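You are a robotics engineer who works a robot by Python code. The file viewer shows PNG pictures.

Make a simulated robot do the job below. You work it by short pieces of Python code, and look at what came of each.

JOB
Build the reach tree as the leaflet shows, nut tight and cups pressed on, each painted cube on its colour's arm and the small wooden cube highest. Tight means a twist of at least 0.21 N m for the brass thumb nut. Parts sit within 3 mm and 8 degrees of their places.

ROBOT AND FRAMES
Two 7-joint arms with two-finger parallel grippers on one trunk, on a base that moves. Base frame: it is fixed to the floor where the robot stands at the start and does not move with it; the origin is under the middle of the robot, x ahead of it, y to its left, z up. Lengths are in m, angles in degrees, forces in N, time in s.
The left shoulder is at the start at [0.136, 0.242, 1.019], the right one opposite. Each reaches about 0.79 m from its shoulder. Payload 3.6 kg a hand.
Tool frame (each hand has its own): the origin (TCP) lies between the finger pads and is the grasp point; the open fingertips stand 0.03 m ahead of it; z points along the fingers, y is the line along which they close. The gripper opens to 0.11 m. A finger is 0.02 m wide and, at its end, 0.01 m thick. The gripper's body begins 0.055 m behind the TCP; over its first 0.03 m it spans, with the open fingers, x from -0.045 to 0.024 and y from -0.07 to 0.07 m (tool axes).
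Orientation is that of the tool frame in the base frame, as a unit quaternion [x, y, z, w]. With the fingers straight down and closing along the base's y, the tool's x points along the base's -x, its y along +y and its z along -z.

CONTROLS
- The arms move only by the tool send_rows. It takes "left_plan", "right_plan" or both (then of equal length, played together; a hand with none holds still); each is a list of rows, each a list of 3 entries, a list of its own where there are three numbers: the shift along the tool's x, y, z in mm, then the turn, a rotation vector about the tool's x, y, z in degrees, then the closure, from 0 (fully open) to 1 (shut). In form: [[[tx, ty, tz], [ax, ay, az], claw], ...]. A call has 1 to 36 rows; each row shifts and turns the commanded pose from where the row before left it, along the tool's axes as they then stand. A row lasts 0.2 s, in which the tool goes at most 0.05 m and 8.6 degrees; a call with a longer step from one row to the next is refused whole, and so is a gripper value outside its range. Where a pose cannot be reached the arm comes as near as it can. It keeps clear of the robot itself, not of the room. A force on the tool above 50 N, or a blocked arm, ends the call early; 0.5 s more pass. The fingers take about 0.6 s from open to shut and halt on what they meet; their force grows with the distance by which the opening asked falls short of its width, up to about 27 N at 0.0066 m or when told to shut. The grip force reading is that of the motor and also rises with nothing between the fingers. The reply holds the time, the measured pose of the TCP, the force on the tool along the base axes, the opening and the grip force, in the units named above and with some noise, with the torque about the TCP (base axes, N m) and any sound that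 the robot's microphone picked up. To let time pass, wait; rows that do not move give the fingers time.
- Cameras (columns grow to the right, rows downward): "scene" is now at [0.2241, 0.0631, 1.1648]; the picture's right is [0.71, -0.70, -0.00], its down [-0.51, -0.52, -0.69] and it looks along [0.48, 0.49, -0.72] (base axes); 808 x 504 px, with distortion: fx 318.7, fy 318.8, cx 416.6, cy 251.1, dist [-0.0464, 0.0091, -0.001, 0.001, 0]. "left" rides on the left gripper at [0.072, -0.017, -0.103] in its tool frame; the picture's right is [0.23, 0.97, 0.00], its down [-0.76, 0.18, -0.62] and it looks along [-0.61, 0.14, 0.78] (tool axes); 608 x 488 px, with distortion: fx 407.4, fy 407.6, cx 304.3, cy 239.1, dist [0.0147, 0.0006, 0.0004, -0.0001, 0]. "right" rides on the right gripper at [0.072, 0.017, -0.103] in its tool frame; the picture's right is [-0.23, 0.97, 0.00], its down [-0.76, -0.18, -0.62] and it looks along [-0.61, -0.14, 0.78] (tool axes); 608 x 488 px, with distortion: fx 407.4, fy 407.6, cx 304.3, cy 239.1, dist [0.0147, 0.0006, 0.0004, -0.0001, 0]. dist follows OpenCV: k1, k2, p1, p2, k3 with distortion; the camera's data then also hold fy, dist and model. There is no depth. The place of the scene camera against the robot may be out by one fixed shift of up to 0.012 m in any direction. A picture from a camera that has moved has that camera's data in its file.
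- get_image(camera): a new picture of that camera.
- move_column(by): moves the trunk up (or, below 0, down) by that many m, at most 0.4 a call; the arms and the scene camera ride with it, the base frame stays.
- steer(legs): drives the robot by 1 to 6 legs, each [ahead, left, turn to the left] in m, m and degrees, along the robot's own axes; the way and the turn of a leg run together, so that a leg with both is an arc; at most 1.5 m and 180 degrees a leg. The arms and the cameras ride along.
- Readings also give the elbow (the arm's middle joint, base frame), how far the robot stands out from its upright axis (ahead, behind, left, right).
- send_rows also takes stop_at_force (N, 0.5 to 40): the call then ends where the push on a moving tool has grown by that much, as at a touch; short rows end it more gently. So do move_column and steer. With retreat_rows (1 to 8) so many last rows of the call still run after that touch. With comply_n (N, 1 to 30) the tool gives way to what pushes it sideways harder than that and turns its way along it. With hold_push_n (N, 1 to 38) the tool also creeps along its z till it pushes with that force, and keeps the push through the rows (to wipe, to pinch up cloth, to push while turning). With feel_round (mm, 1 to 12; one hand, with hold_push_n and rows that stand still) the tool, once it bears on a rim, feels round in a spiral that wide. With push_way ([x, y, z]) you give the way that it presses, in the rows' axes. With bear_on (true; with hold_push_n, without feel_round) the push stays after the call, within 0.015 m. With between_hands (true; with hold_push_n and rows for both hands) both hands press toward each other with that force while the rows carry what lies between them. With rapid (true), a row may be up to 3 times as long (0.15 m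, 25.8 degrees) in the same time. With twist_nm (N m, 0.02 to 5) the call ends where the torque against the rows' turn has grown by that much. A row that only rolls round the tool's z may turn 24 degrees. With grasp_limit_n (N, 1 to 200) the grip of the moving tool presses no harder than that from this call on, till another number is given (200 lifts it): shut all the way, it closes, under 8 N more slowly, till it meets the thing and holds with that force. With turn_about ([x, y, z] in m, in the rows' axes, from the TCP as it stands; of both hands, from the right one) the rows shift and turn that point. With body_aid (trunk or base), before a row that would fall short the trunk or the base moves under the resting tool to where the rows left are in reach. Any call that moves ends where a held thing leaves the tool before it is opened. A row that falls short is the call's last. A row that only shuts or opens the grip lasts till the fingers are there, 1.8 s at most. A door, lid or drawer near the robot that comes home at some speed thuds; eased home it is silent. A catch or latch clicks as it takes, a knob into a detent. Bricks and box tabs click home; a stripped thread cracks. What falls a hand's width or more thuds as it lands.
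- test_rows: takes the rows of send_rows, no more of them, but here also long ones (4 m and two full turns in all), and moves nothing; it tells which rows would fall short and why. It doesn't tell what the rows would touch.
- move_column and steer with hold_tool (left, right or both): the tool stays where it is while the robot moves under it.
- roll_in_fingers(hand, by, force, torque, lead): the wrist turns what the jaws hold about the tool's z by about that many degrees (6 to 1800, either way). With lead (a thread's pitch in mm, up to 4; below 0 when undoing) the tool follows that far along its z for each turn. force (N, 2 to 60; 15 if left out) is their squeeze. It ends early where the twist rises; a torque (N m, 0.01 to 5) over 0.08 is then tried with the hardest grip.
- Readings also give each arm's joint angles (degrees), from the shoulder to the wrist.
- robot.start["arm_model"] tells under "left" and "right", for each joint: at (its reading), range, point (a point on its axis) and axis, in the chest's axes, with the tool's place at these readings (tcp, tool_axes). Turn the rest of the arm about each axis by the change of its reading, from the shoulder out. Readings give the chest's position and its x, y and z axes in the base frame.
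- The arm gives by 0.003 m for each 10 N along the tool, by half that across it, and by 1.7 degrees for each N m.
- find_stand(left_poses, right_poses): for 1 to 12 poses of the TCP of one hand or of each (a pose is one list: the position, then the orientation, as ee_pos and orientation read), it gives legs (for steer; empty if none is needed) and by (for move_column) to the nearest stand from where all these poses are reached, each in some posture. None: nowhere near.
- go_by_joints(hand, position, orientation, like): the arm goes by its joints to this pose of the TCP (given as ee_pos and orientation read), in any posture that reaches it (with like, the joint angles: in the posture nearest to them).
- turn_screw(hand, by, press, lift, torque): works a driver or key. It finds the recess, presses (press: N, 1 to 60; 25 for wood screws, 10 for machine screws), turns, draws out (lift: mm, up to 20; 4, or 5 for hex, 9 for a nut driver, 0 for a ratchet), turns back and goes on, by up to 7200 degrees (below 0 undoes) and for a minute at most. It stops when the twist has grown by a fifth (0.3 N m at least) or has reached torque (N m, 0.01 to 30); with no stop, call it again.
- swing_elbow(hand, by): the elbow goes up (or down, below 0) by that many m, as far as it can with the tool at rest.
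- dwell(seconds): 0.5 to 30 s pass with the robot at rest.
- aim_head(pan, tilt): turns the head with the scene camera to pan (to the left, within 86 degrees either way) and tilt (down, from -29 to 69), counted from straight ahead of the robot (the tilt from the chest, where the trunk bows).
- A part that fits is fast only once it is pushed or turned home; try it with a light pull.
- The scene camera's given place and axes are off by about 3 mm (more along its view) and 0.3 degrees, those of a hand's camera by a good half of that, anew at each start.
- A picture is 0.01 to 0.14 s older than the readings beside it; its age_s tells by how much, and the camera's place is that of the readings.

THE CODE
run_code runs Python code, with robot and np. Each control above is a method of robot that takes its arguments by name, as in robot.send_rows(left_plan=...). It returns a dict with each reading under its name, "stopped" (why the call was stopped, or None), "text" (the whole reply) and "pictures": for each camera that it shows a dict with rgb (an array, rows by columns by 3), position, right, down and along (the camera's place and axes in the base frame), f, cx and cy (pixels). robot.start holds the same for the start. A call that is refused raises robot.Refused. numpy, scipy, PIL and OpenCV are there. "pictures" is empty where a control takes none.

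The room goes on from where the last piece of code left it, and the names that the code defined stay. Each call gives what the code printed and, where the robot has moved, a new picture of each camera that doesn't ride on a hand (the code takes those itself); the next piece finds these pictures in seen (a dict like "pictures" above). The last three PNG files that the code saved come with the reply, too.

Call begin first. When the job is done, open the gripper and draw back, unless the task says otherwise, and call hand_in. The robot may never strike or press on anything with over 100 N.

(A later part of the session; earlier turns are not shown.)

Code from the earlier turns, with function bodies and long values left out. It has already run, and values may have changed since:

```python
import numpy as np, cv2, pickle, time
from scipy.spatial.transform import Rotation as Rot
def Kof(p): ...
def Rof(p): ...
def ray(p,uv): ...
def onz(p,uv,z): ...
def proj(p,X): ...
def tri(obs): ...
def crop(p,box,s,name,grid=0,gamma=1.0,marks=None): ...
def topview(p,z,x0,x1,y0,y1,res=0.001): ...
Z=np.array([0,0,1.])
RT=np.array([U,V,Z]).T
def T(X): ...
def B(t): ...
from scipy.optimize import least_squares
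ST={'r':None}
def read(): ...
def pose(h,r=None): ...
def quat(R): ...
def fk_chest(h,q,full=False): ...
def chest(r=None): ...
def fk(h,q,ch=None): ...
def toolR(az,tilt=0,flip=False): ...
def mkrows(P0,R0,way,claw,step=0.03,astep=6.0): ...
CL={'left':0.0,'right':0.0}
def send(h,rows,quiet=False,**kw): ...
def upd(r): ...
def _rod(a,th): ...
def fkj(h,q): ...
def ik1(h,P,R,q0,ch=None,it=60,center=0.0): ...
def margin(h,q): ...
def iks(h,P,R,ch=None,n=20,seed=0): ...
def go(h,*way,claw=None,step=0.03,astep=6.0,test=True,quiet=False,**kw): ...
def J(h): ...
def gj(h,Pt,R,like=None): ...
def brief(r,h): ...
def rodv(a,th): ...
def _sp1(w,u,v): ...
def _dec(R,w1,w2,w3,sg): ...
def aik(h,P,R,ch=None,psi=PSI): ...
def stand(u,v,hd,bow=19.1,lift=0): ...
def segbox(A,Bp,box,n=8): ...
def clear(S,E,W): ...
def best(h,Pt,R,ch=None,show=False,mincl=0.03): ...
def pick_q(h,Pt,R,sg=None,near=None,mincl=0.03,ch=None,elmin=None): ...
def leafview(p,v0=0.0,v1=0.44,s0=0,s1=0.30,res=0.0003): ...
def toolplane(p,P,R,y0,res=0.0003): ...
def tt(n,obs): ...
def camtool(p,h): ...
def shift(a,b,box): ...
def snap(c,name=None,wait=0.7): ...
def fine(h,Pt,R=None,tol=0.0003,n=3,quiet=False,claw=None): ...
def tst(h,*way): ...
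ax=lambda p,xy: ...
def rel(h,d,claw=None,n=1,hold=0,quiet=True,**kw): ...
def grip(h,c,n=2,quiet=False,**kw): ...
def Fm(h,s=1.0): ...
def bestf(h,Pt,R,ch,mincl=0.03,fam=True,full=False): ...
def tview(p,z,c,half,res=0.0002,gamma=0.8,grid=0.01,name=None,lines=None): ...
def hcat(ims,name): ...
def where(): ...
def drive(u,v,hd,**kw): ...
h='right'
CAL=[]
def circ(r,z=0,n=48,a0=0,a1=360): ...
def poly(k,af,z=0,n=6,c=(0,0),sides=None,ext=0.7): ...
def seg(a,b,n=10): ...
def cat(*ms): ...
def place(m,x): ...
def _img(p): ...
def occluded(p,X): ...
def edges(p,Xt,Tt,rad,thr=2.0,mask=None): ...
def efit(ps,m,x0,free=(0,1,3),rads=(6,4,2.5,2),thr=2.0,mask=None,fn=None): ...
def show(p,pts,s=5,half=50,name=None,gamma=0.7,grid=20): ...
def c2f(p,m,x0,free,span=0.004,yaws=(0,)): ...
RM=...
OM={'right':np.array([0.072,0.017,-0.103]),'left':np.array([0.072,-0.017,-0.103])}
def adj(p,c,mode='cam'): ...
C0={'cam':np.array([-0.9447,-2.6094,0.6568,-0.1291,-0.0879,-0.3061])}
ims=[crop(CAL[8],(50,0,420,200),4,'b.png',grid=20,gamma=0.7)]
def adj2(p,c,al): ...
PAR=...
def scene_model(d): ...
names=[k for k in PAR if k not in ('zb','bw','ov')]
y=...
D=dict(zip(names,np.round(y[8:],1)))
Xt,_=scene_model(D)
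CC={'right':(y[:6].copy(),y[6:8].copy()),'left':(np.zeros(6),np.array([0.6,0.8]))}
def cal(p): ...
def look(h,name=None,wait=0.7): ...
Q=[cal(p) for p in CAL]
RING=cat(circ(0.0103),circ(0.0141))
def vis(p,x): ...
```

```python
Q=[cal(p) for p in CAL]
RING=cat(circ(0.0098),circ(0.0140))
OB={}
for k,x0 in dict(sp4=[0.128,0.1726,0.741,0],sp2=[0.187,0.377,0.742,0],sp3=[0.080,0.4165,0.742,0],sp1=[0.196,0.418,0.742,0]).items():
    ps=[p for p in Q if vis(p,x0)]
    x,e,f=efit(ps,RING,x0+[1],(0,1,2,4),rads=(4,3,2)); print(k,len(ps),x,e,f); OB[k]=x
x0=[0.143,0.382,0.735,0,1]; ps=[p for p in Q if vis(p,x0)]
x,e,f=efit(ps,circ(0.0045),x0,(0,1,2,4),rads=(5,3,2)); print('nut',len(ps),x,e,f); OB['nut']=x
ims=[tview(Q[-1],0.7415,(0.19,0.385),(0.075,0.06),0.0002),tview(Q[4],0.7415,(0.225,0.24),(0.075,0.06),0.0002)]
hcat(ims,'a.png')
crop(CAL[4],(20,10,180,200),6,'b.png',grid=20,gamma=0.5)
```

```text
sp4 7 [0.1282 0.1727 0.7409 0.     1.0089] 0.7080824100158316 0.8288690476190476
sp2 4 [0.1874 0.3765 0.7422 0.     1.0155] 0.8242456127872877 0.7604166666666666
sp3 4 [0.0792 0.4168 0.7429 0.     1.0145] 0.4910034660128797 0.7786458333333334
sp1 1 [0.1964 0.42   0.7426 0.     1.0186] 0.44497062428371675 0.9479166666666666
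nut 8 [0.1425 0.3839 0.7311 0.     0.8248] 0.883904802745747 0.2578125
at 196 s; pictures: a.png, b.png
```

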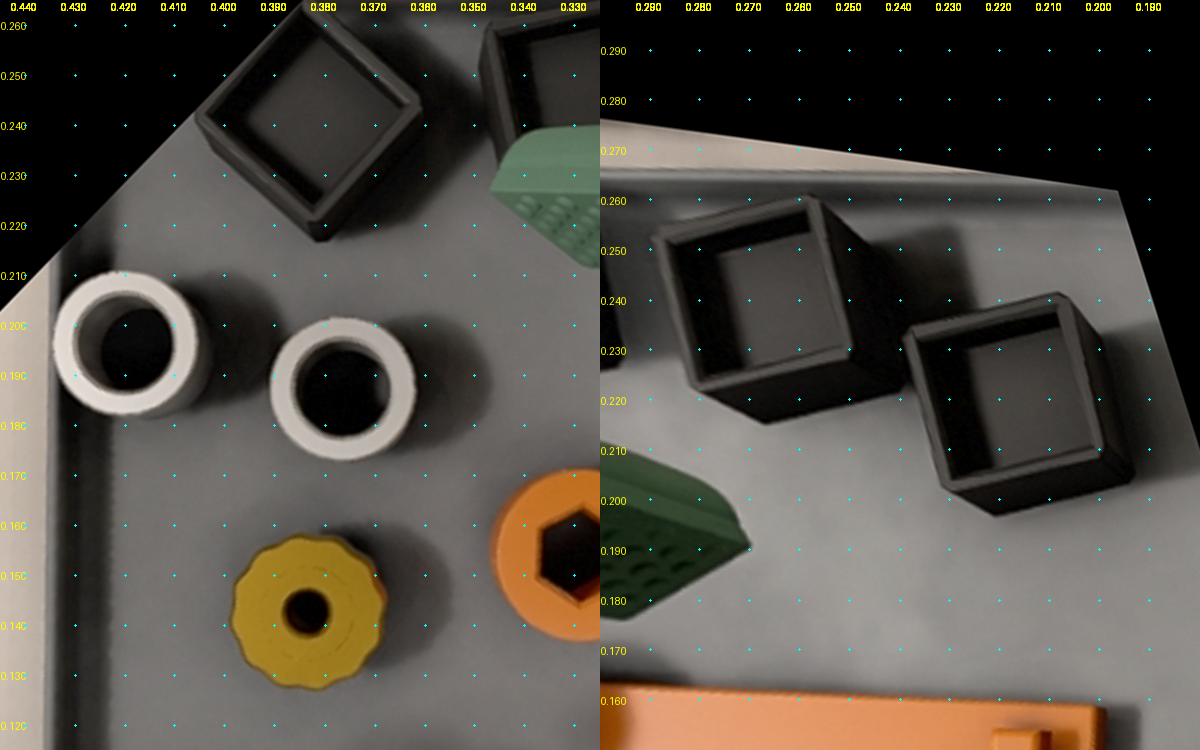

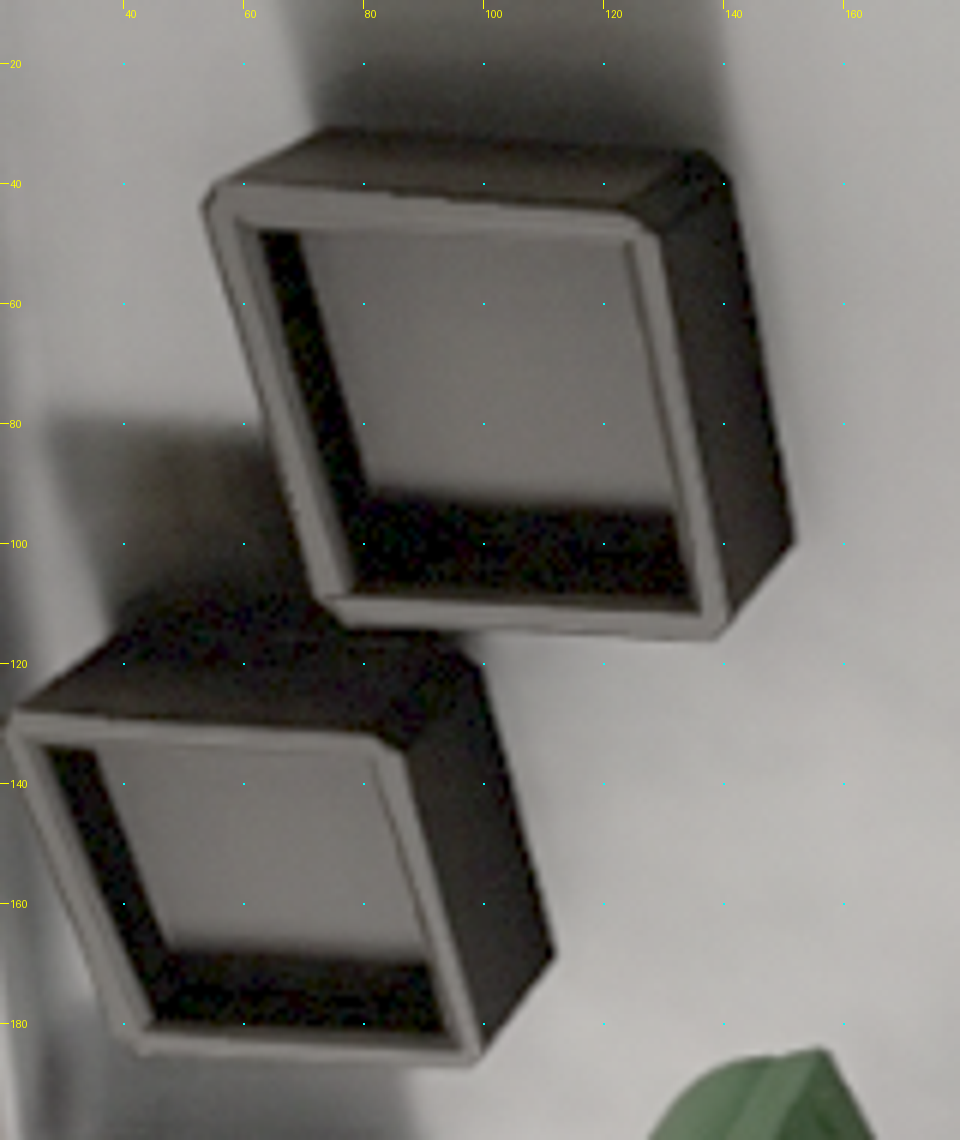

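```python
lib6 = r'''
ZF=0.7235
def _boxpts(lo,hi,st):
    g=[np.linspace(a,b,max(2,int(np.ceil((b-a)/st))+1)) for a,b in zip(lo,hi)]; X=np.stack(np.meshgrid(*g,indexing='ij'),-1).reshape(-1,3)
    return X[((X==lo)|(X==hi)).any(1)]
def handpts(h,w):
    sg=1 if h=='right' else -1; o={}
    f=np.vstack([_boxpts([-0.01,w/2,0.008],[0.01,w/2+0.01,0.03],0.003),_boxpts([-0.011,w/2,-0.055],[0.011,w/2+0.016,0.008],0.004)])
    o['fing']=np.vstack([f,f*[1,-1,1]])
    o['body']=np.vstack([_boxpts([-0.026,-0.065,-0.115],[0.024,0.065,-0.055],0.006),_boxpts([-0.045,-0.02,-0.11],[-0.02,0.02,-0.055],0.006)])
    a=np.linspace(0,2*np.pi,30); o['wrist']=np.vstack([np.c_[r*np.cos(a),r*np.sin(a),np.full(30,z)] for r,z in [(0.035,-0.12),(0.035,-0.135),(0.035,-0.15),(0.042,-0.17),(0.046,-0.19),(0.042,-0.21)]])
    o['cam']=np.vstack([_boxpts([-0.017,-0.017,-0.03],[0.017,0.017,0.002],0.005)@RM[h].T+OM[h],np.linspace([0.03,0.005*sg,-0.135],[0.075,0.017*sg,-0.122],10)])
    return o
WORLD={}
def cyl(u,v,r,z0,z1): return ('c',u,v,r,z0,z1)
def box(u,v,yaw,a,b,z0,z1): return ('b',u,v,yaw,a,b,z0,z1)
def armshape(u,v,yaw,L,z0):
    d=np.array([np.cos(np.radians(yaw)),np.sin(np.radians(yaw))]); c=np.array([u,v])
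    return [cyl(u,v,0.017,z0,z0+0.02),box(*(c+d*(L+0.011)/2),yaw,(L+0.011)/2,0.0105,z0,z0+0.006),box(*(c+d*L),yaw,0.005,0.005,z0,z0+0.011)]
def sdf(s,X):
    if s[0]=='c': q=np.c_[np.hypot(X[:,0]-s[1],X[:,1]-s[2])-s[3],np.maximum(s[4]-X[:,2],X[:,2]-s[5])]
    else:
        a=np.radians(s[3]); dx=X[:,0]-s[1]; dy=X[:,1]-s[2]
        q=np.c_[np.abs(dx*np.cos(a)+dy*np.sin(a))-s[4],np.abs(-dx*np.sin(a)+dy*np.cos(a))-s[5],np.maximum(s[6]-X[:,2],X[:,2]-s[7])]
    return np.linalg.norm(np.maximum(q,0),axis=1)+np.minimum(q.max(1),0)
def hclear(h,Pt,R,w,skip=(),n=2):
    out=[]
    for nm,pts in handpts(h,w).items():
        X=pts@(RT.T@R).T+Pt
        for k,ss in WORLD.items():
            if k in skip or (k,nm) in skip: continue
            out.append((round(1000*min(sdf(s,X).min() for s in ss),1),nm,k))
    return [(float(a),b,c) for a,b,c in sorted(out)[:n]]
def tcp_for(xy,zc,az,tilt,d=0.0):
    """slanted grasp: lowest fingertip corner at height zc, on the object's axis"""
    R=toolR(az,tilt,True); Rt=RT.T@R; f=np.array([np.cos(np.radians(az)),np.sin(np.radians(az)),0])
    return np.r_[xy[:2],zc]-d*f-Rt@np.array([-0.01,0,0.03]),R
def wc(w): return float(np.clip(1-w/0.11,0,1))
'''
open('lib6.py','w').write(lib6); exec(lib6)
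ARM={'orange':[0.1541,0.3291,-92.3,0.110],'purple':[0.1188,0.1238,-86.5,0.080],'white':[0.0909,0.3603,230.3,0.065],'green':[0.1779,0.0455,89.6,0.095],'blue':[0.0665,0.078,86.7,0.125]}
for k,a in ARM.items(): WORLD[k]=armshape(*a,ZF)
SP={'sp1':[0.1964,0.420],'sp2':[0.1874,0.3765],'sp3':[0.0792,0.4168],'sp4':[0.1282,0.1727],'sp5':[0.221,0.068]}
for k,a in SP.items(): WORLD[k]=[cyl(*a,0.0142,ZF,ZF+0.0185)]
CUP={'cup1':[0.242,0.383,43],'cup2':[0.247,0.329,18],'cup3':[0.242,0.270,15],'cup4':[0.222,0.220,14],'cup5':[0.229,0.125,-25]}
for k,a in CUP.items(): WORLD[k]=[box(*a,0.0165,0.0165,ZF,ZF+0.0185)]
CB={'cg':[0.1078,0.240,10],'cb':[0.0673,0.2571,-27.5],'co':[0.029,0.258,2],'cp':[0.040,0.413,25]}
for k,a in CB.items(): WORLD[k]=[box(*a,0.0125,0.0125,ZF,ZF+0.025)]
WORLD['cw']=[box(0.084,0.504,30,0.0125,0.0125,0.72,0.745)]
WORLD['nut']=[cyl(0.1425,0.3835,0.0155,ZF,ZF+0.013)]
WORLD['rim']=[box(0.145,0.4365,0,0.135,0.004,0.72,0.734),box(0.145,0.017,0,0.135,0.004,0.72,0.734),box(0.015,0.227,0,0.004,0.213,0.72,0.734),box(0.277,0.227,0,0.004,0.213,0.72,0.734)]
WORLD['leaf']=[box(0.345+0.0035*i,0.22,0,0.06-0.0035*i,0.215,0.72+0.025*i,0.745+0.025*i) for i in range(12)]
PW=np.array([0.1995,0.604])
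WORLD['base']=[cyl(*PW,0.065,0.72,0.732)]; WORLD['post']=[cyl(*PW,0.0093,0.732,0.922),cyl(*PW,0.004,0.92,0.9415)]
for k in SP:
    for az in (0,30,60,80):
        Pt,R=tcp_for(SP[k],ZF+0.003,az,50)
        print(k,az,hclear('right',Pt,R,0.04,(k,)),bestf('right',Pt,R,None,0.02))
for tl in (45,48,50):
    Pt,R=tcp_for(PW,0.735,50,tl); print(tl,hclear('right',Pt,R,0.028,(('post','fing'),),4))
```

```text
sp1 0 [(-2.1, 'fing', 'sp2'), (-0.5, 'fing', 'rim')] 22
sp1 30 [(-3.8, 'fing', 'rim'), (-2.1, 'fing', 'sp2')] 37
sp1 60 [(-3.9, 'fing', 'rim'), (1.5, 'fing', 'cup1')] 46
sp1 80 [(0.7, 'fing', 'cup1'), (1.3, 'fing', 'rim')] 46
sp2 0 [(-0.7, 'fing', 'sp1'), (0.1, 'fing', 'orange')] 31
sp2 30 [(2.8, 'fing', 'sp1'), (4.2, 'fing', 'nut')] 41
sp2 60 [(-1.2, 'fing', 'nut'), (6.8, 'fing', 'cup1')] 44
sp2 80 [(-0.2, 'fing', 'cup1'), (-0.1, 'fing', 'nut')] 54
sp3 0 [(-3.7, 'fing', 'rim'), (6.4, 'fing', 'cp')] 21
sp3 30 [(-3.8, 'fing', 'rim'), (-1.1, 'fing', 'cp')] 33
sp3 60 [(-8.5, 'fing', 'cp'), (-2.5, 'fing', 'rim')] 31
sp3 80 [(-6.2, 'fing', 'cp'), (3.5, 'fing', 'rim')] 36
sp4 0 [(-1.8, 'fing', 'purple'), (8.6, 'fing', 'orange')] 15
sp4 30 [(-1.8, 'fing', 'purple'), (15.3, 'fing', 'blue')] 14
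sp4 60 [(5.5, 'fing', 'purple'), (11.8, 'fing', 'blue')] 24
sp4 80 [(12.6, 'fing', 'purple'), (12.8, 'fing', 'green')] 34
sp5 0 [(3.0, 'fing', 'green'), (5.9, 'fing', 'cup5')] 25
sp5 30 [(9.2, 'fing', 'rim'), (9.9, 'fing', 'green')] 31
sp5 60 [(1.5, 'fing', 'green'), (13.9, 'fing', 'rim')] 48
sp5 80 [(-3.6, 'fing', 'green'), (19.8, 'fing', 'rim')] 63
45 [(3.0, 'fing', 'base'), (7.4, 'cam', 'post'), (26.8, 'body', 'post'), (43.2, 'body', 'base')]
48 [(3.0, 'fing', 'base'), (15.4, 'cam', 'post'), (31.1, 'body', 'post'), (40.2, 'body', 'base')]
50 [(3.0, 'fing', 'base'), (20.7, 'cam', 'post'), (34.0, 'body', 'post'), (38.3, 'body', 'base')]
at 196 s; pictures: none, as the robot has not moved
```

```python
def cpose(p):
    """hand pose (table frame) as the calibrated camera gives it"""
    h=p['cam']; c=CC[h][0]; Rc=Rof(p)@Rot.from_rotvec(np.radians(c[3:6])).as_matrix().T; o=p['position']-Rc@(c[:3]*1e-3); R=Rc@RM[h].T
    return T(o-R@OM[h]),R
def nudge(h,p,Pt,R=None,quiet=True,**kw):
    """move by the difference between the wanted pose and the pose of picture p"""
    P0,R0=cpose(p); R=R0 if R is None else R
    return send(h,mkrows(B(P0),R0,[(B(Pt),R)],CL[h],kw.pop('step',0.01)),quiet=quiet,**kw)
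h='right'; az,tl=70,48
Pt,R=tcp_for(SP['sp4'],ZF+0.003,az,tl)
print(hclear(h,Pt,R,0.042,('sp4',),3))
go(h,([0.12,0.22,0.86],toolR(65,40,True)),(Pt+[0,0,0.05],R),claw=wc(0.042)); print(J(h))
p=look(h); x,e,f=c2f(p,RING,SP['sp4']+[0.7415,0],(0,1),0.002); print(x,e,f,cpose(p)[0])
Pt,R=tcp_for(x,ZF+0.003,az,tl)
nudge(h,p,Pt+[0,0,0.022],R)
p=look(h); x,e,f=c2f(p,RING,x,(0,1),0.002); print(x,e,f,cpose(p)[0],Pt)
crop(p,(150,50,450,300),3,'a.png',marks=proj(p,B(place(RING,x)[0])))
```

```text
[(10.5, 'fing', 'purple'), (12.2, 'fing', 'blue'), (13.9, 'fing', 'green')]
right t=198.2 T=[0.1234 0.1593 0.8048] az=-110.2 tilt=-48.0 roll=0.3 F=[ 0.3 -0.   0.5] M=[ 0.05 -0.02  0.05] w=0.0416 g=0.1 el=[-0.03 -0.19  1.1 ] stop=None
[ 106.2   66.8 -131.4  121.9   65.9  -10.9 -171.5]
[0.1284 0.1726 0.7415 0.    ] 0.5692818854017007 0.9583333333333334 [0.1232 0.1598 0.806 ]
[0.1281 0.1737 0.7415 0.    ] 0.5775715347062835 0.7916666666666666 [0.1231 0.1581 0.7758] [0.123  0.1579 0.754 ]
at 201 s; pictures: scene, a.png
```

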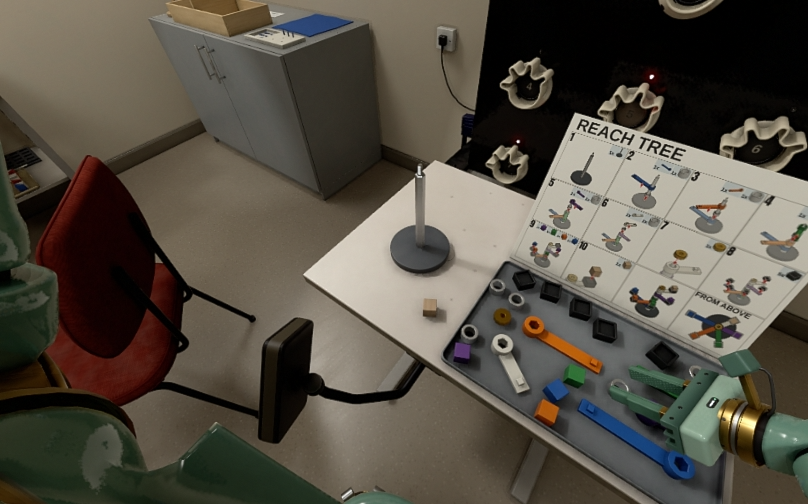

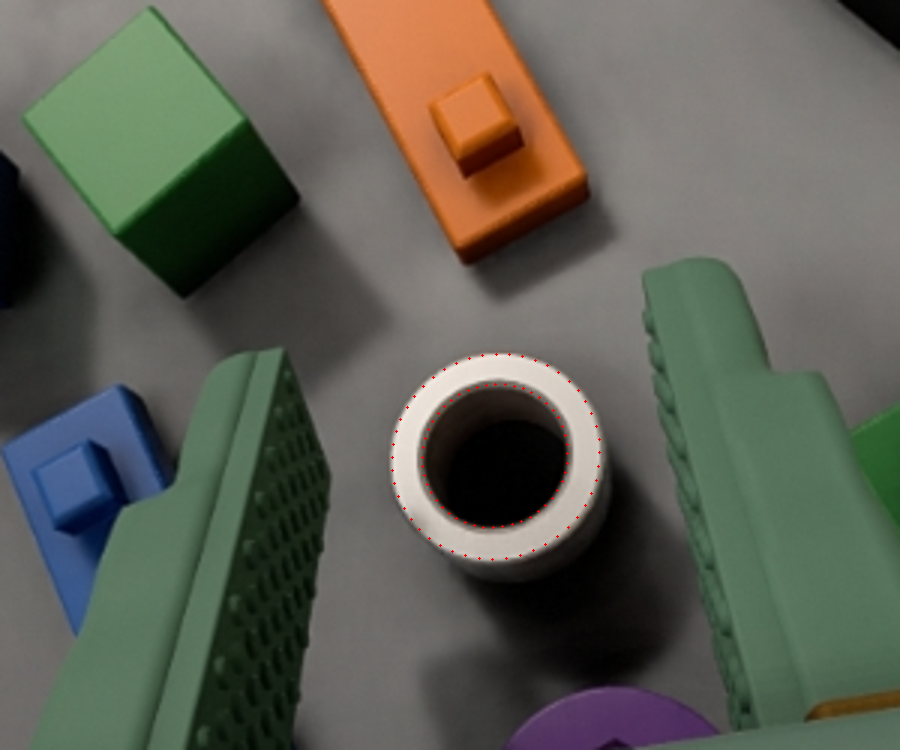

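```python
def fam(h,Pt,R,ch=None,sg=-1):
    Q,mg,E,Wr,S=aik(h,B(Pt),R,ch); cl=clear(S,E,Wr)
    for i in np.where((np.sign(Q[:,5])==sg)&(Q[:,0]>15)&(Q[:,2]<10)&(Q[:,1]<100))[0][::2]: print(np.round(Q[i]),round(mg[i]),np.round(T(E[i]),2),round(cl[i],2))
print(J(h)); brief(ST['r'],h); fam(h,Pt,R)
```

```text
[  98.8   65.1 -128.6  117.8   60.8   -7.5 -170.7]
right t=200.9 T=[0.1228 0.1562 0.7749] az=-110.1 tilt=-48.1 roll=-0.3 F=[-0.1 -0.2 -0.1] M=[-0.01  0.   -0.01] w=0.0416 g=0.0 el=[-0.02 -0.18  1.08] stop=None
[ 108.   56. -147.  115.  -63.  -10.  -41.] 0 [ 0.01 -0.15  1.1 ] 0.1
[  98.   62. -132.  115.   17.   -4. -129.] 15 [-0.01 -0.17  1.08] 0.1
[ 62.  68. -88. 115.  80. -21. 166.] 6 [-0.06 -0.19  1.01] 0.1
[ 42.  66. -64. 115.  83. -31. 163.] 9 [-0.09 -0.19  0.98] 0.1
[ 28.  61. -45. 115.  85. -41. 161.] 11 [-0.11 -0.19  0.95] 0.1
[ 18.  54. -31. 115.  86. -51. 160.] 12 [-0.13 -0.17  0.92] 0.1
at 201 s; pictures: none, as the robot has not moved
```

```python
az=64
Pt,R=tcp_for(x,ZF+0.003,az,tl); print(hclear(h,Pt,R,0.042,('sp4',),3))
nudge(h,p,Pt+[0,0,0.02],R); p=look(h)
r=nudge(h,p,Pt,R,step=0.004,stop_at_force=4,quiet=False); print(J(h))
p=look(h); x,e,f=c2f(p,RING,x,(0,1),0.002); print(x,e,f,cpose(p)[0],tcp_for(x,ZF+0.003,az,tl)[0])
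crop(p,(150,50,450,300),3,'a.png',marks=proj(p,B(place(RING,x)[0])))
```

```text
[(8.8, 'fing', 'purple'), (12.0, 'fing', 'blue'), (14.7, 'fing', 'green')]
right t=203.7 T=[0.1211 0.1585 0.7531] az=-116.2 tilt=-48.1 roll=0.0 F=[-0.1 -0.  -1.2] M=[-0.03 -0.01  0.  ] w=0.0416 g=0.0 el=[-0.04 -0.19  1.04] stop=None
[  77.4   67.1 -107.6  118.    39.5  -15.4 -149.1]
[0.1276 0.1727 0.7415 0.    ] 0.8725165603092893 0.8229166666666666 [0.1207 0.1591 0.7537] [0.1208 0.1586 0.754 ]
at 204 s; pictures: scene, a.png
```

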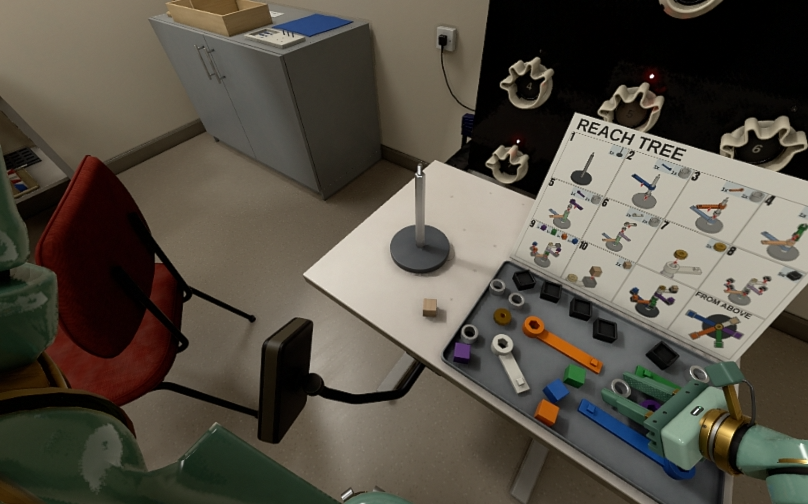

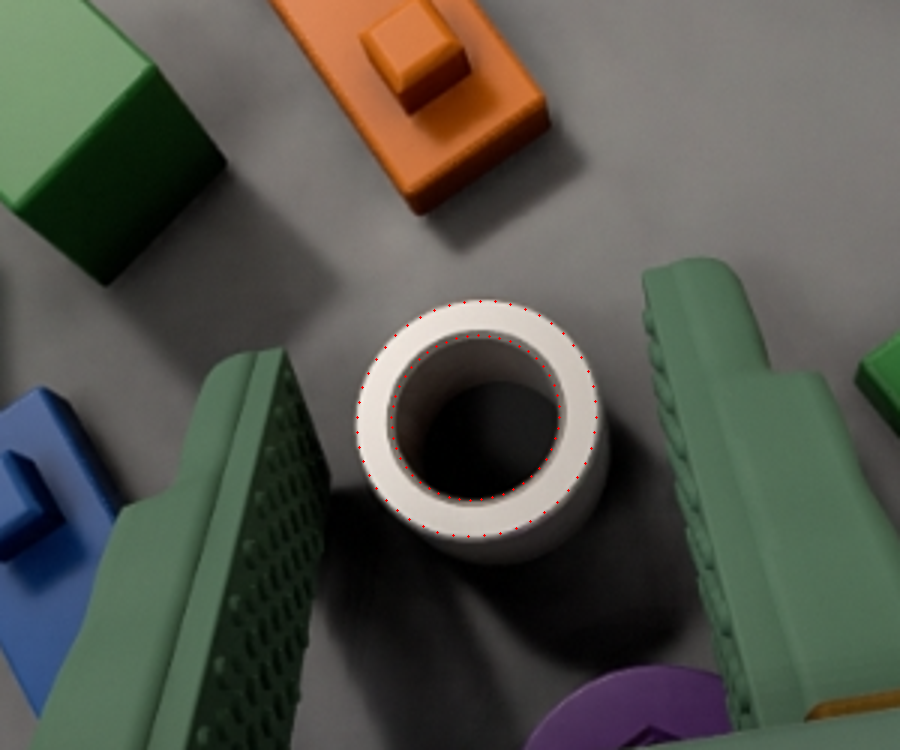

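```python
RING=cat(circ(0.0103),circ(0.0142))
grip(h,1.0)
p=look(h); x,e,f=efit(p,RING,x,(0,1)); print(x,e,f,cpose(p)[0])
def hold_set(p,x):
    P,R=cpose(p); Rt=RT.T@R
    return dict(o=Rt.T@(np.array(x[:3])-P),R=Rt.T@_rod(Z,np.radians(x[3])))
def hold_now(p,H):
    P,R=cpose(p); Rt=RT.T@R; Ro=Rt@H['R']
    return np.r_[P+Rt@H['o'],np.degrees(np.arctan2(Ro[1,0],Ro[0,0]))]
H=hold_set(p,x); print(H['o']); pg=p
rel(h,[0,0,0.05],n=5,quiet=False)
p=look(h); x0=hold_now(p,H); x,e,f=efit(p,RING,x0,(0,1)); print(x0,x,e,f)
hcat([crop(pg,(220,110,400,280),4,None),crop(p,(220,110,400,280),4,None,marks=proj(p,B(place(RING,x0)[0])))],'a.png')
del WORLD['sp4']
```

```text
right t=205.3 T=[0.1224 0.1581 0.7528] az=-116.2 tilt=-48.1 roll=0.0 F=[0.  0.1 0. ] M=[0.01 0.02 0.03] w=0.0276 g=27.1 el=[-0.04 -0.19  1.04] stop=None
[0.1281 0.1724 0.7415 0.    ] 0.6781718556856469 0.6354166666666666 [0.1214 0.1588 0.7531]
[0.0014 0.0001 0.019 ]
right t=207.4 T=[0.1212 0.1591 0.8043] az=-116.1 tilt=-48.1 roll=-0.1 F=[-1.   0.2  0.1] M=[-0.01  0.    0.02] w=0.0276 g=27.0 el=[-0.05 -0.2   1.07] stop=None
[0.1285 0.1731 0.7927 0.0278] [0.1287 0.1728 0.7927 0.0278] 0.4313655019544231 0.8229166666666666
at 208 s; pictures: scene, a.png
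```

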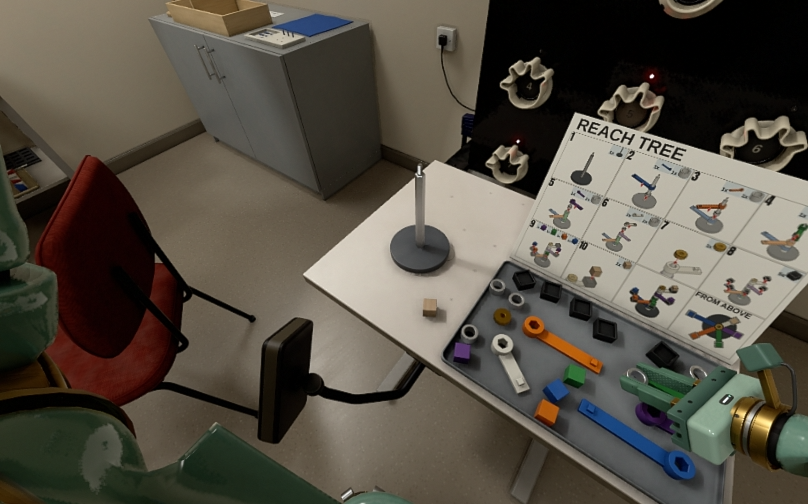

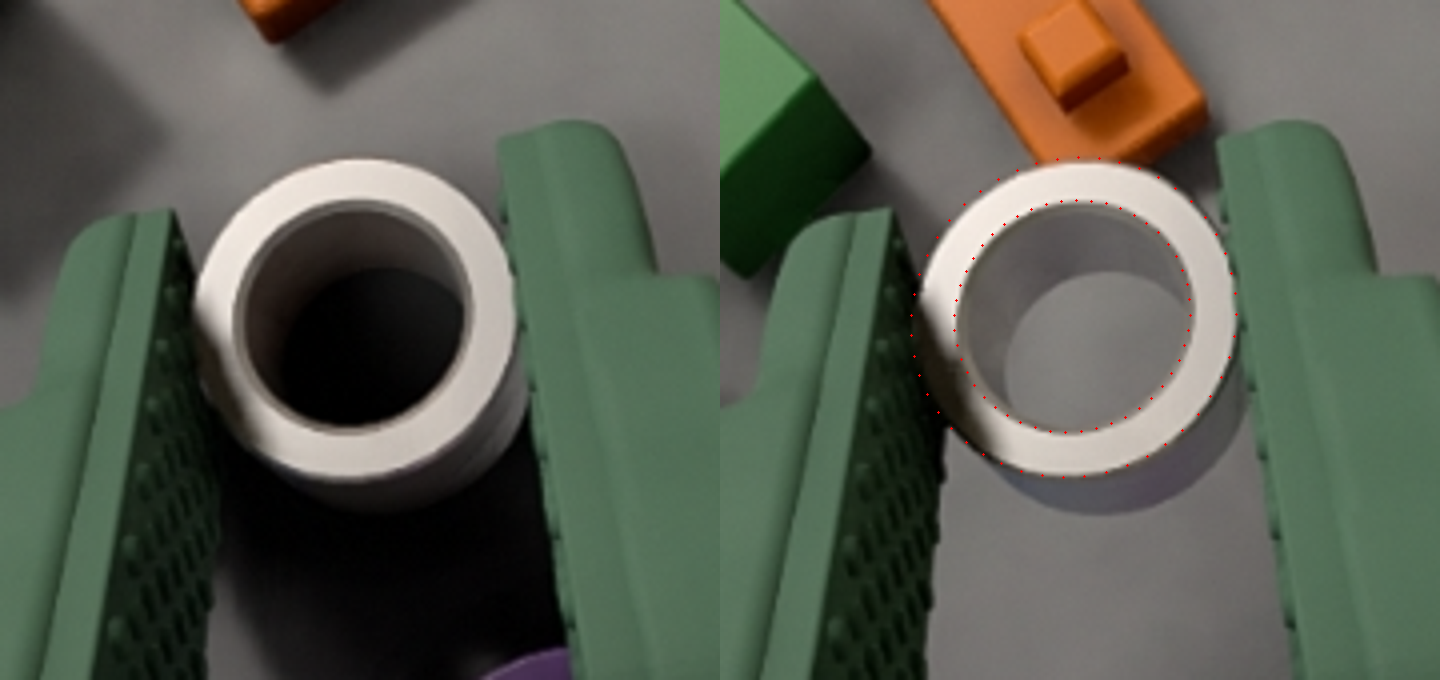

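```python
go(h,([0.13,0.2,0.9],toolR(45,48,True)),([0.14,0.27,1.01],toolR(20,48,True))); print(J(h))
drive(*where()[0],45)
upd(robot.aim_head(pan=-8,tilt=42))
brief(ST['r'],h); brief(ST['r'],'left')
def tcp_hold(H,xyz,R): return np.array(xyz)-(RT.T@R)@H['o']
R=toolR(50,48,True); f=np.array([np.cos(np.radians(50)),np.sin(np.radians(50))])
go(h,(tcp_hold(H,np.r_[PW-0.03*f,0.975],R),R)); print(J(h))
p=look(h); PP=[p]
crop(p,(150,0,450,300),3.5,'a.png',marks=proj(p,B([[*PW,z] for z in np.arange(0.732,0.945,0.01)])),grid=20)
```

```text
right t=210.3 T=[0.1391 0.2686 1.0089] az=-160.4 tilt=-48.1 roll=0.4 F=[ 0.5 -0.1 -0.8] M=[ 0.01  0.02 -0.01] w=0.0275 g=27.1 el=[ 0.07 -0.06  1.14] stop=None
[ 110.4   38.   -91.   136.4   82.4 -106.6  -56.1]
drive (array([-0.36  ,  0.2779]), 45.7) None [0.521, 0.308, 0.695, 0.472] []
right t=213.8 T=[0.0539 0.5626 1.0089] az=-124.5 tilt=-48.0 roll=0.3 F=[-0.4 -0.2  0.1] M=[ 0.02 -0.02  0.02] w=0.0275 g=27.3 el=[0.18 0.25 1.14] stop=None
left t=213.8 T=[-0.6328  0.8886  1.1714] az=-89.8 tilt=-10.3 roll=0.1 F=[-0.4  0.2  0.4] M=[0.01 0.   0.  ] w=0.055 g=0.1 el=[-0.38  0.72  1.33] stop=None
right t=215.1 T=[0.1705 0.5689 0.9861] az=-129.8 tilt=-48.3 roll=-0.0 F=[-0.5  0.4 -0.5] M=[-0.01 -0.02 -0.03] w=0.0275 g=27.1 el=[0.2  0.2  1.11] stop=None
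[102.9  48.9 -88.8 123.1  71.  -90.3 -77.9]
at 216 s; pictures: scene, a.png
```

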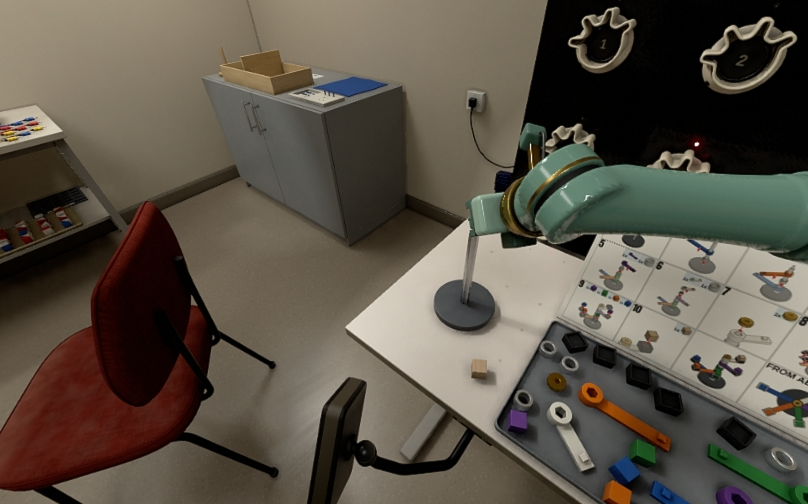

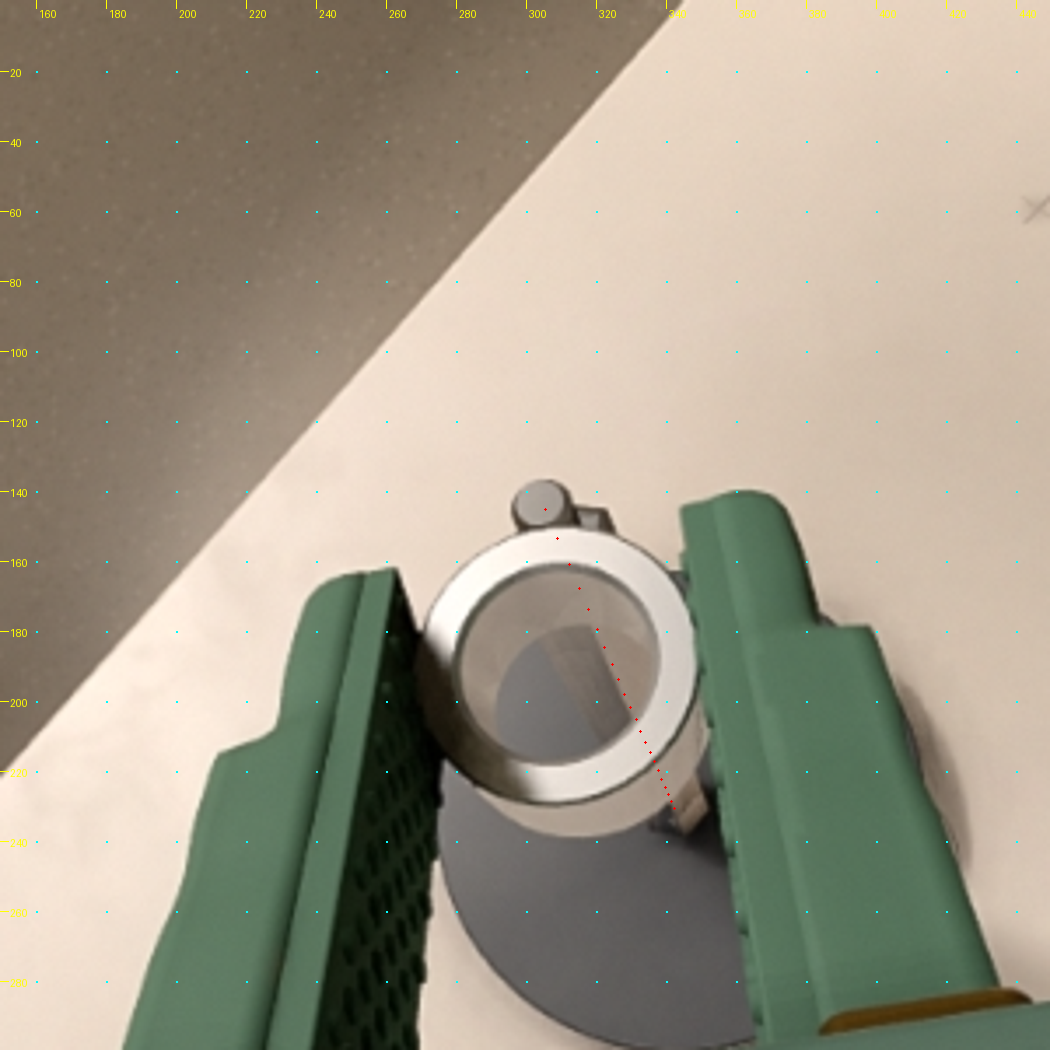

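```python
go(h,(tcp_hold(H,np.r_[PW-0.045*f,0.965],R),R)); PP.append(look(h))
R2_=toolR(50,35,True)
go(h,(tcp_hold(H,np.r_[PW-0.005*f,0.99],R2_),R2_),(tcp_hold(H,np.r_[PW+0.03*f,0.985],R2_),R2_)); PP.append(look(h))
hcat([show(p,np.array([[*PW,0.9415],[*PW,0.922]]),6,45,grid=10) for p in PP],'a.png')
```

```text
right t=216.4 T=[0.1602 0.5594 0.9764] az=-130.0 tilt=-47.7 roll=0.1 F=[-0.3 -0.3 -0.1] M=[0.04 0.01 0.  ] w=0.0275 g=27.1 el=[0.2  0.19 1.11] stop=None
right t=218.5 T=[0.2096 0.6178 1.0002] az=-130.3 tilt=-35.1 roll=0.0 F=[-0.3  0.1 -0.5] M=[-0.02 -0.01 -0.01] w=0.0275 g=27.0 el=[0.19 0.25 1.13] stop=None
at 219 s; pictures: scene, a.png
```

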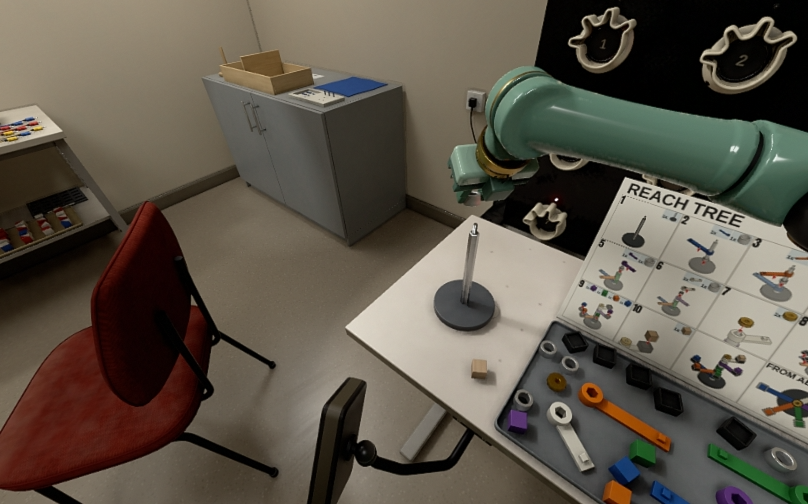

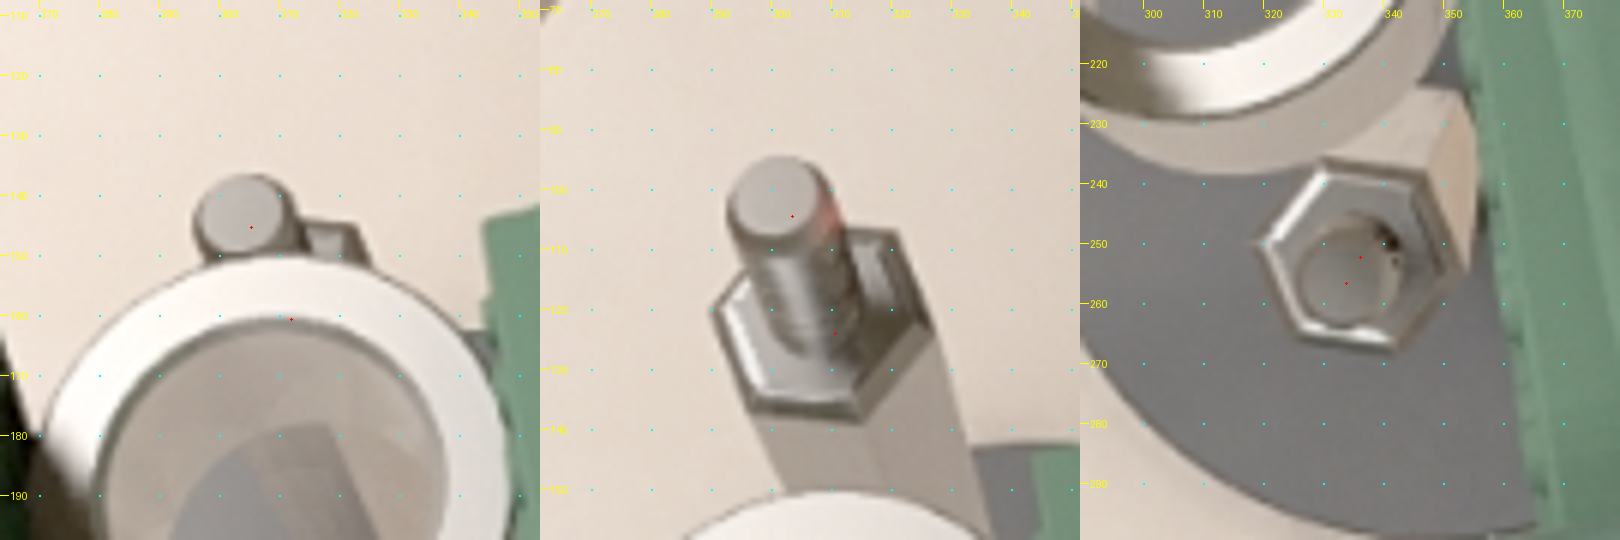

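```python
tip=tt('tip',[(PP[0],(303.7,143)),(PP[1],(300.7,101.5)),(PP[2],(332.3,256.7))])
for a,b in [((289.8,119.5),(318.7,250)),((296.7,137.3),(325.5,265.8)),((314.8,139),(342,268)),((327,123),(353.7,253)),((320.8,106.5),(347.3,237.5))]: tt('corner',[(PP[1],a),(PP[2],b)])
HEXP=poly(6,0.016)
x,e,f_=efit(PP[1:],HEXP,[tip[0],tip[1],0.920,31,1],(0,1,2,3,4),rads=(2.5,2,1.5)); print(x,e,f_)
BASE=circ(0.065,n=90)
xb,e,f_=efit(PP,BASE,[tip[0],tip[1],0.732,0,1],(0,1,4),rads=(4,2.5,2)); print(xb,e,f_)
```

```text
tip [0.1993 0.6046 0.9438] [array([-0.5, -0.1]), array([0.6, 0. ]), array([-0.1,  0. ])]
corner [0.1948 0.6118 0.9251] [array([ 0.9, -0.2]), array([-0.9,  0.2])]
corner [0.1906 0.6041 0.9234] [array([ 0.9, -0.2]), array([-0.8,  0.2])]
corner [0.1951 0.597  0.9231] [array([ 0.7, -0.1]), array([-0.6,  0.1])]
corner [0.2046 0.5975 0.9231] [array([ 1. , -0.2]), array([-0.9,  0.2])]
corner [0.2087 0.6048 0.924 ] [array([ 0.8, -0.2]), array([-0.8,  0.2])]
[ 0.1997  0.6044  0.9215 31.8806  0.9204] 0.5434828037884859 0.7361111111111112
[0.1997 0.6048 0.732  0.     1.0107] 0.3575276656904069 0.23703703703703705
at 219 s; pictures: none, as the robot has not moved
```

```python
PW=np.array([0.1996,0.6046]); ZTIP=0.9435; HEXA=32.0
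WORLD['base']=[cyl(*PW,0.065,0.72,0.732)]; WORLD['post']=[cyl(*PW,0.0093,0.732,0.924),cyl(*PW,0.004,0.92,ZTIP)]
TIP=circ(0.0033,n=24)
def refit(p,H,m,free=(0,1)):
    x0=hold_now(p,H); x,e,f=efit(p,m,x0,free,rads=(3,2,1.5)); 
    P,R=cpose(p); Rt=RT.T@R; H2=dict(H); H2['o']=Rt.T@(x[:3]-P)
    if 3 in free: H2['R']=Rt.T@_rod(Z,np.radians(x[3]-x0[3]))@Rt@H['R']
    return H2,x,(np.round((x-x0)*[1e3,1e3,1e3,1],2),round(e,2),round(f,2))
go(h,(tcp_hold(H,np.r_[PW,0.975],R),R))
p=look(h); H,x,inf=refit(p,H,RING); print(x,inf)
nudge(h,p,tcp_hold(H,np.r_[PW,ZTIP+0.002],R),R,step=0.006,stop_at_force=3,quiet=False)
p=look(h); H,x,inf=refit(p,H,RING); print(x,inf)
xt,e,f_=efit(p,TIP,[*PW,ZTIP,0],(0,1),rads=(4,2.5,2)); print(xt,e,f_,'err mm',(xt-x)[:2]*1e3)
show(p,np.vstack([place(RING,x)[0],place(TIP,xt)[0]]),8,50,'a.png')
```

```text
right t=220.2 T=[0.1902 0.5948 0.9865] az=-130.1 tilt=-47.8 roll=-0.1 F=[ 0.6  0.2 -0.5] M=[ 0.01 -0.03  0.  ] w=0.0275 g=27.2 el=[0.2  0.21 1.1 ] stop=None
[  0.199    0.6064   0.9766 -13.9818] (array([ 0.1 , -0.35,  0.  ,  0.  ]), 0.58, 0.64)
right t=222.6 T=[0.1902 0.5937 0.9552] az=-130.0 tilt=-48.2 roll=0.1 F=[ 0.7  1.  -0.2] M=[-0.01  0.04 -0.02] w=0.0275 g=27.8 el=[0.19 0.21 1.09] stop=None
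[  0.2004   0.6055   0.9445 -13.891 ] (array([-0.03,  0.11,  0.  ,  0.  ]), 0.71, 0.68)
[0.1987 0.6061 0.9435 0.    ] 0.581225329516197 0.875 err mm [-1.6566  0.6441]
at 223 s; pictures: scene, a.png
```

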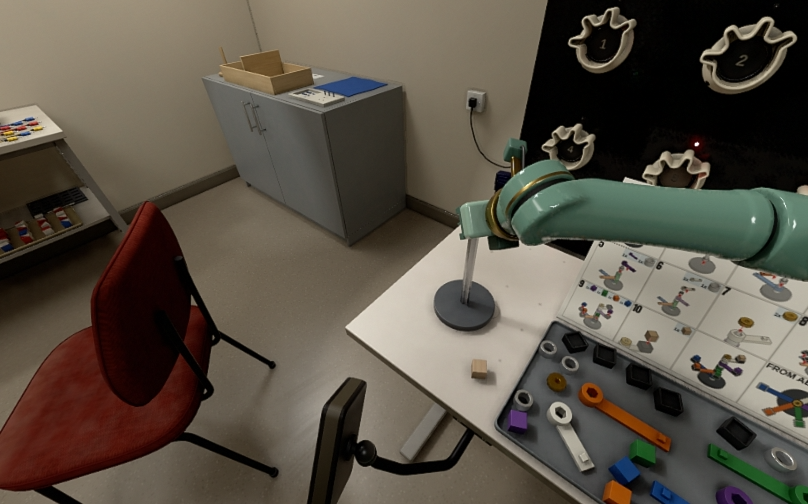

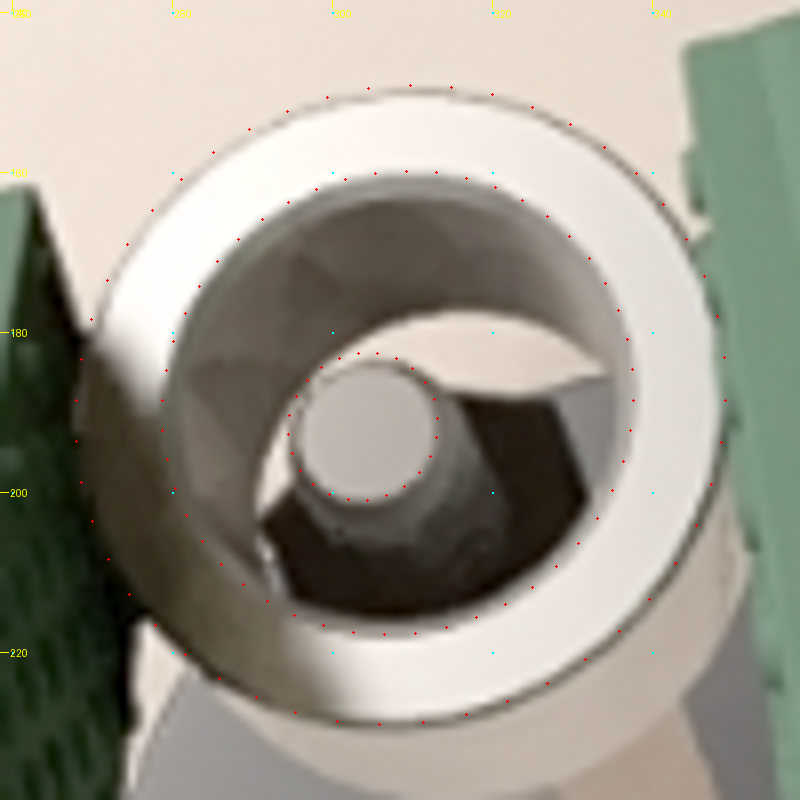

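```python
TIP=circ(0.0031,n=24)
def centre(h,H,m,tol=0.0005,n=6,ztop=None,free=(0,1)):
    for i in range(n):
        p=look(h,wait=0.6); H,x,inf=refit(p,H,m,free)
        xt,e,f_=c2f(p,TIP,[*PW,ZTIP,0],(0,1),0.0012); d=(xt-x)[:2]
        print(' top',x,'err mm',np.round(d*1e3,2),round(e,2),round(f_,2),inf)
        if np.linalg.norm(d)<tol or i==n-1: break
        rel(h,[d[0]*0.9,d[1]*0.9,0 if ztop is None else np.clip(ztop-x[2],-0.001,0.002)*0.7])
    return H,p,x,xt
H,p,x,xt=centre(h,H,RING,ztop=ZTIP+0.0015)
show(p,np.vstack([place(RING,x)[0],place(TIP,xt)[0]]),8,50,'a.png')
if np.linalg.norm((xt-x)[:2])<0.0008:
    rel(h,[0,0,-0.012],n=10,stop_at_force=4,quiet=False); print(Fm(h))
    p=look(h); H2,x,inf=refit(p,H,RING); print(x,inf); show(p,place(RING,x)[0],8,50,'b.png')
```

```text
top [  0.2004   0.6055   0.9446 -13.888 ] err mm [-1.43  0.44] 0.96 0.83 (array([-0.01, -0.02,  0.  ,  0.  ]), 0.65, 0.7)
 top [  0.1994   0.605    0.9448 -13.8087] err mm [-0.59 -0.27] 0.37 0.92 (array([-0.01,  0.02,  0.  ,  0.  ]), 0.69, 0.69)
 top [  0.1989   0.6049   0.9452 -13.8081] err mm [-0.01 -0.08] 0.35 0.83 (array([0.  , 0.04, 0.  , 0.  ]), 0.76, 0.72)
right t=228.4 T=[0.1887 0.5921 0.9436] az=-130.0 tilt=-48.2 roll=0.1 F=[0.3 0.4 0.2] M=[-0.04 -0.01 -0.01] w=0.0277 g=27.1 el=[0.2  0.21 1.08] stop=None
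[ 0.0977  0.5172 -0.16  ]
[  0.1988   0.6046   0.9324 -13.8364] (array([0.02, 0.04, 0.  , 0.  ]), 0.81, 0.77)
at 230 s; pictures: scene, a.png, b.png
```

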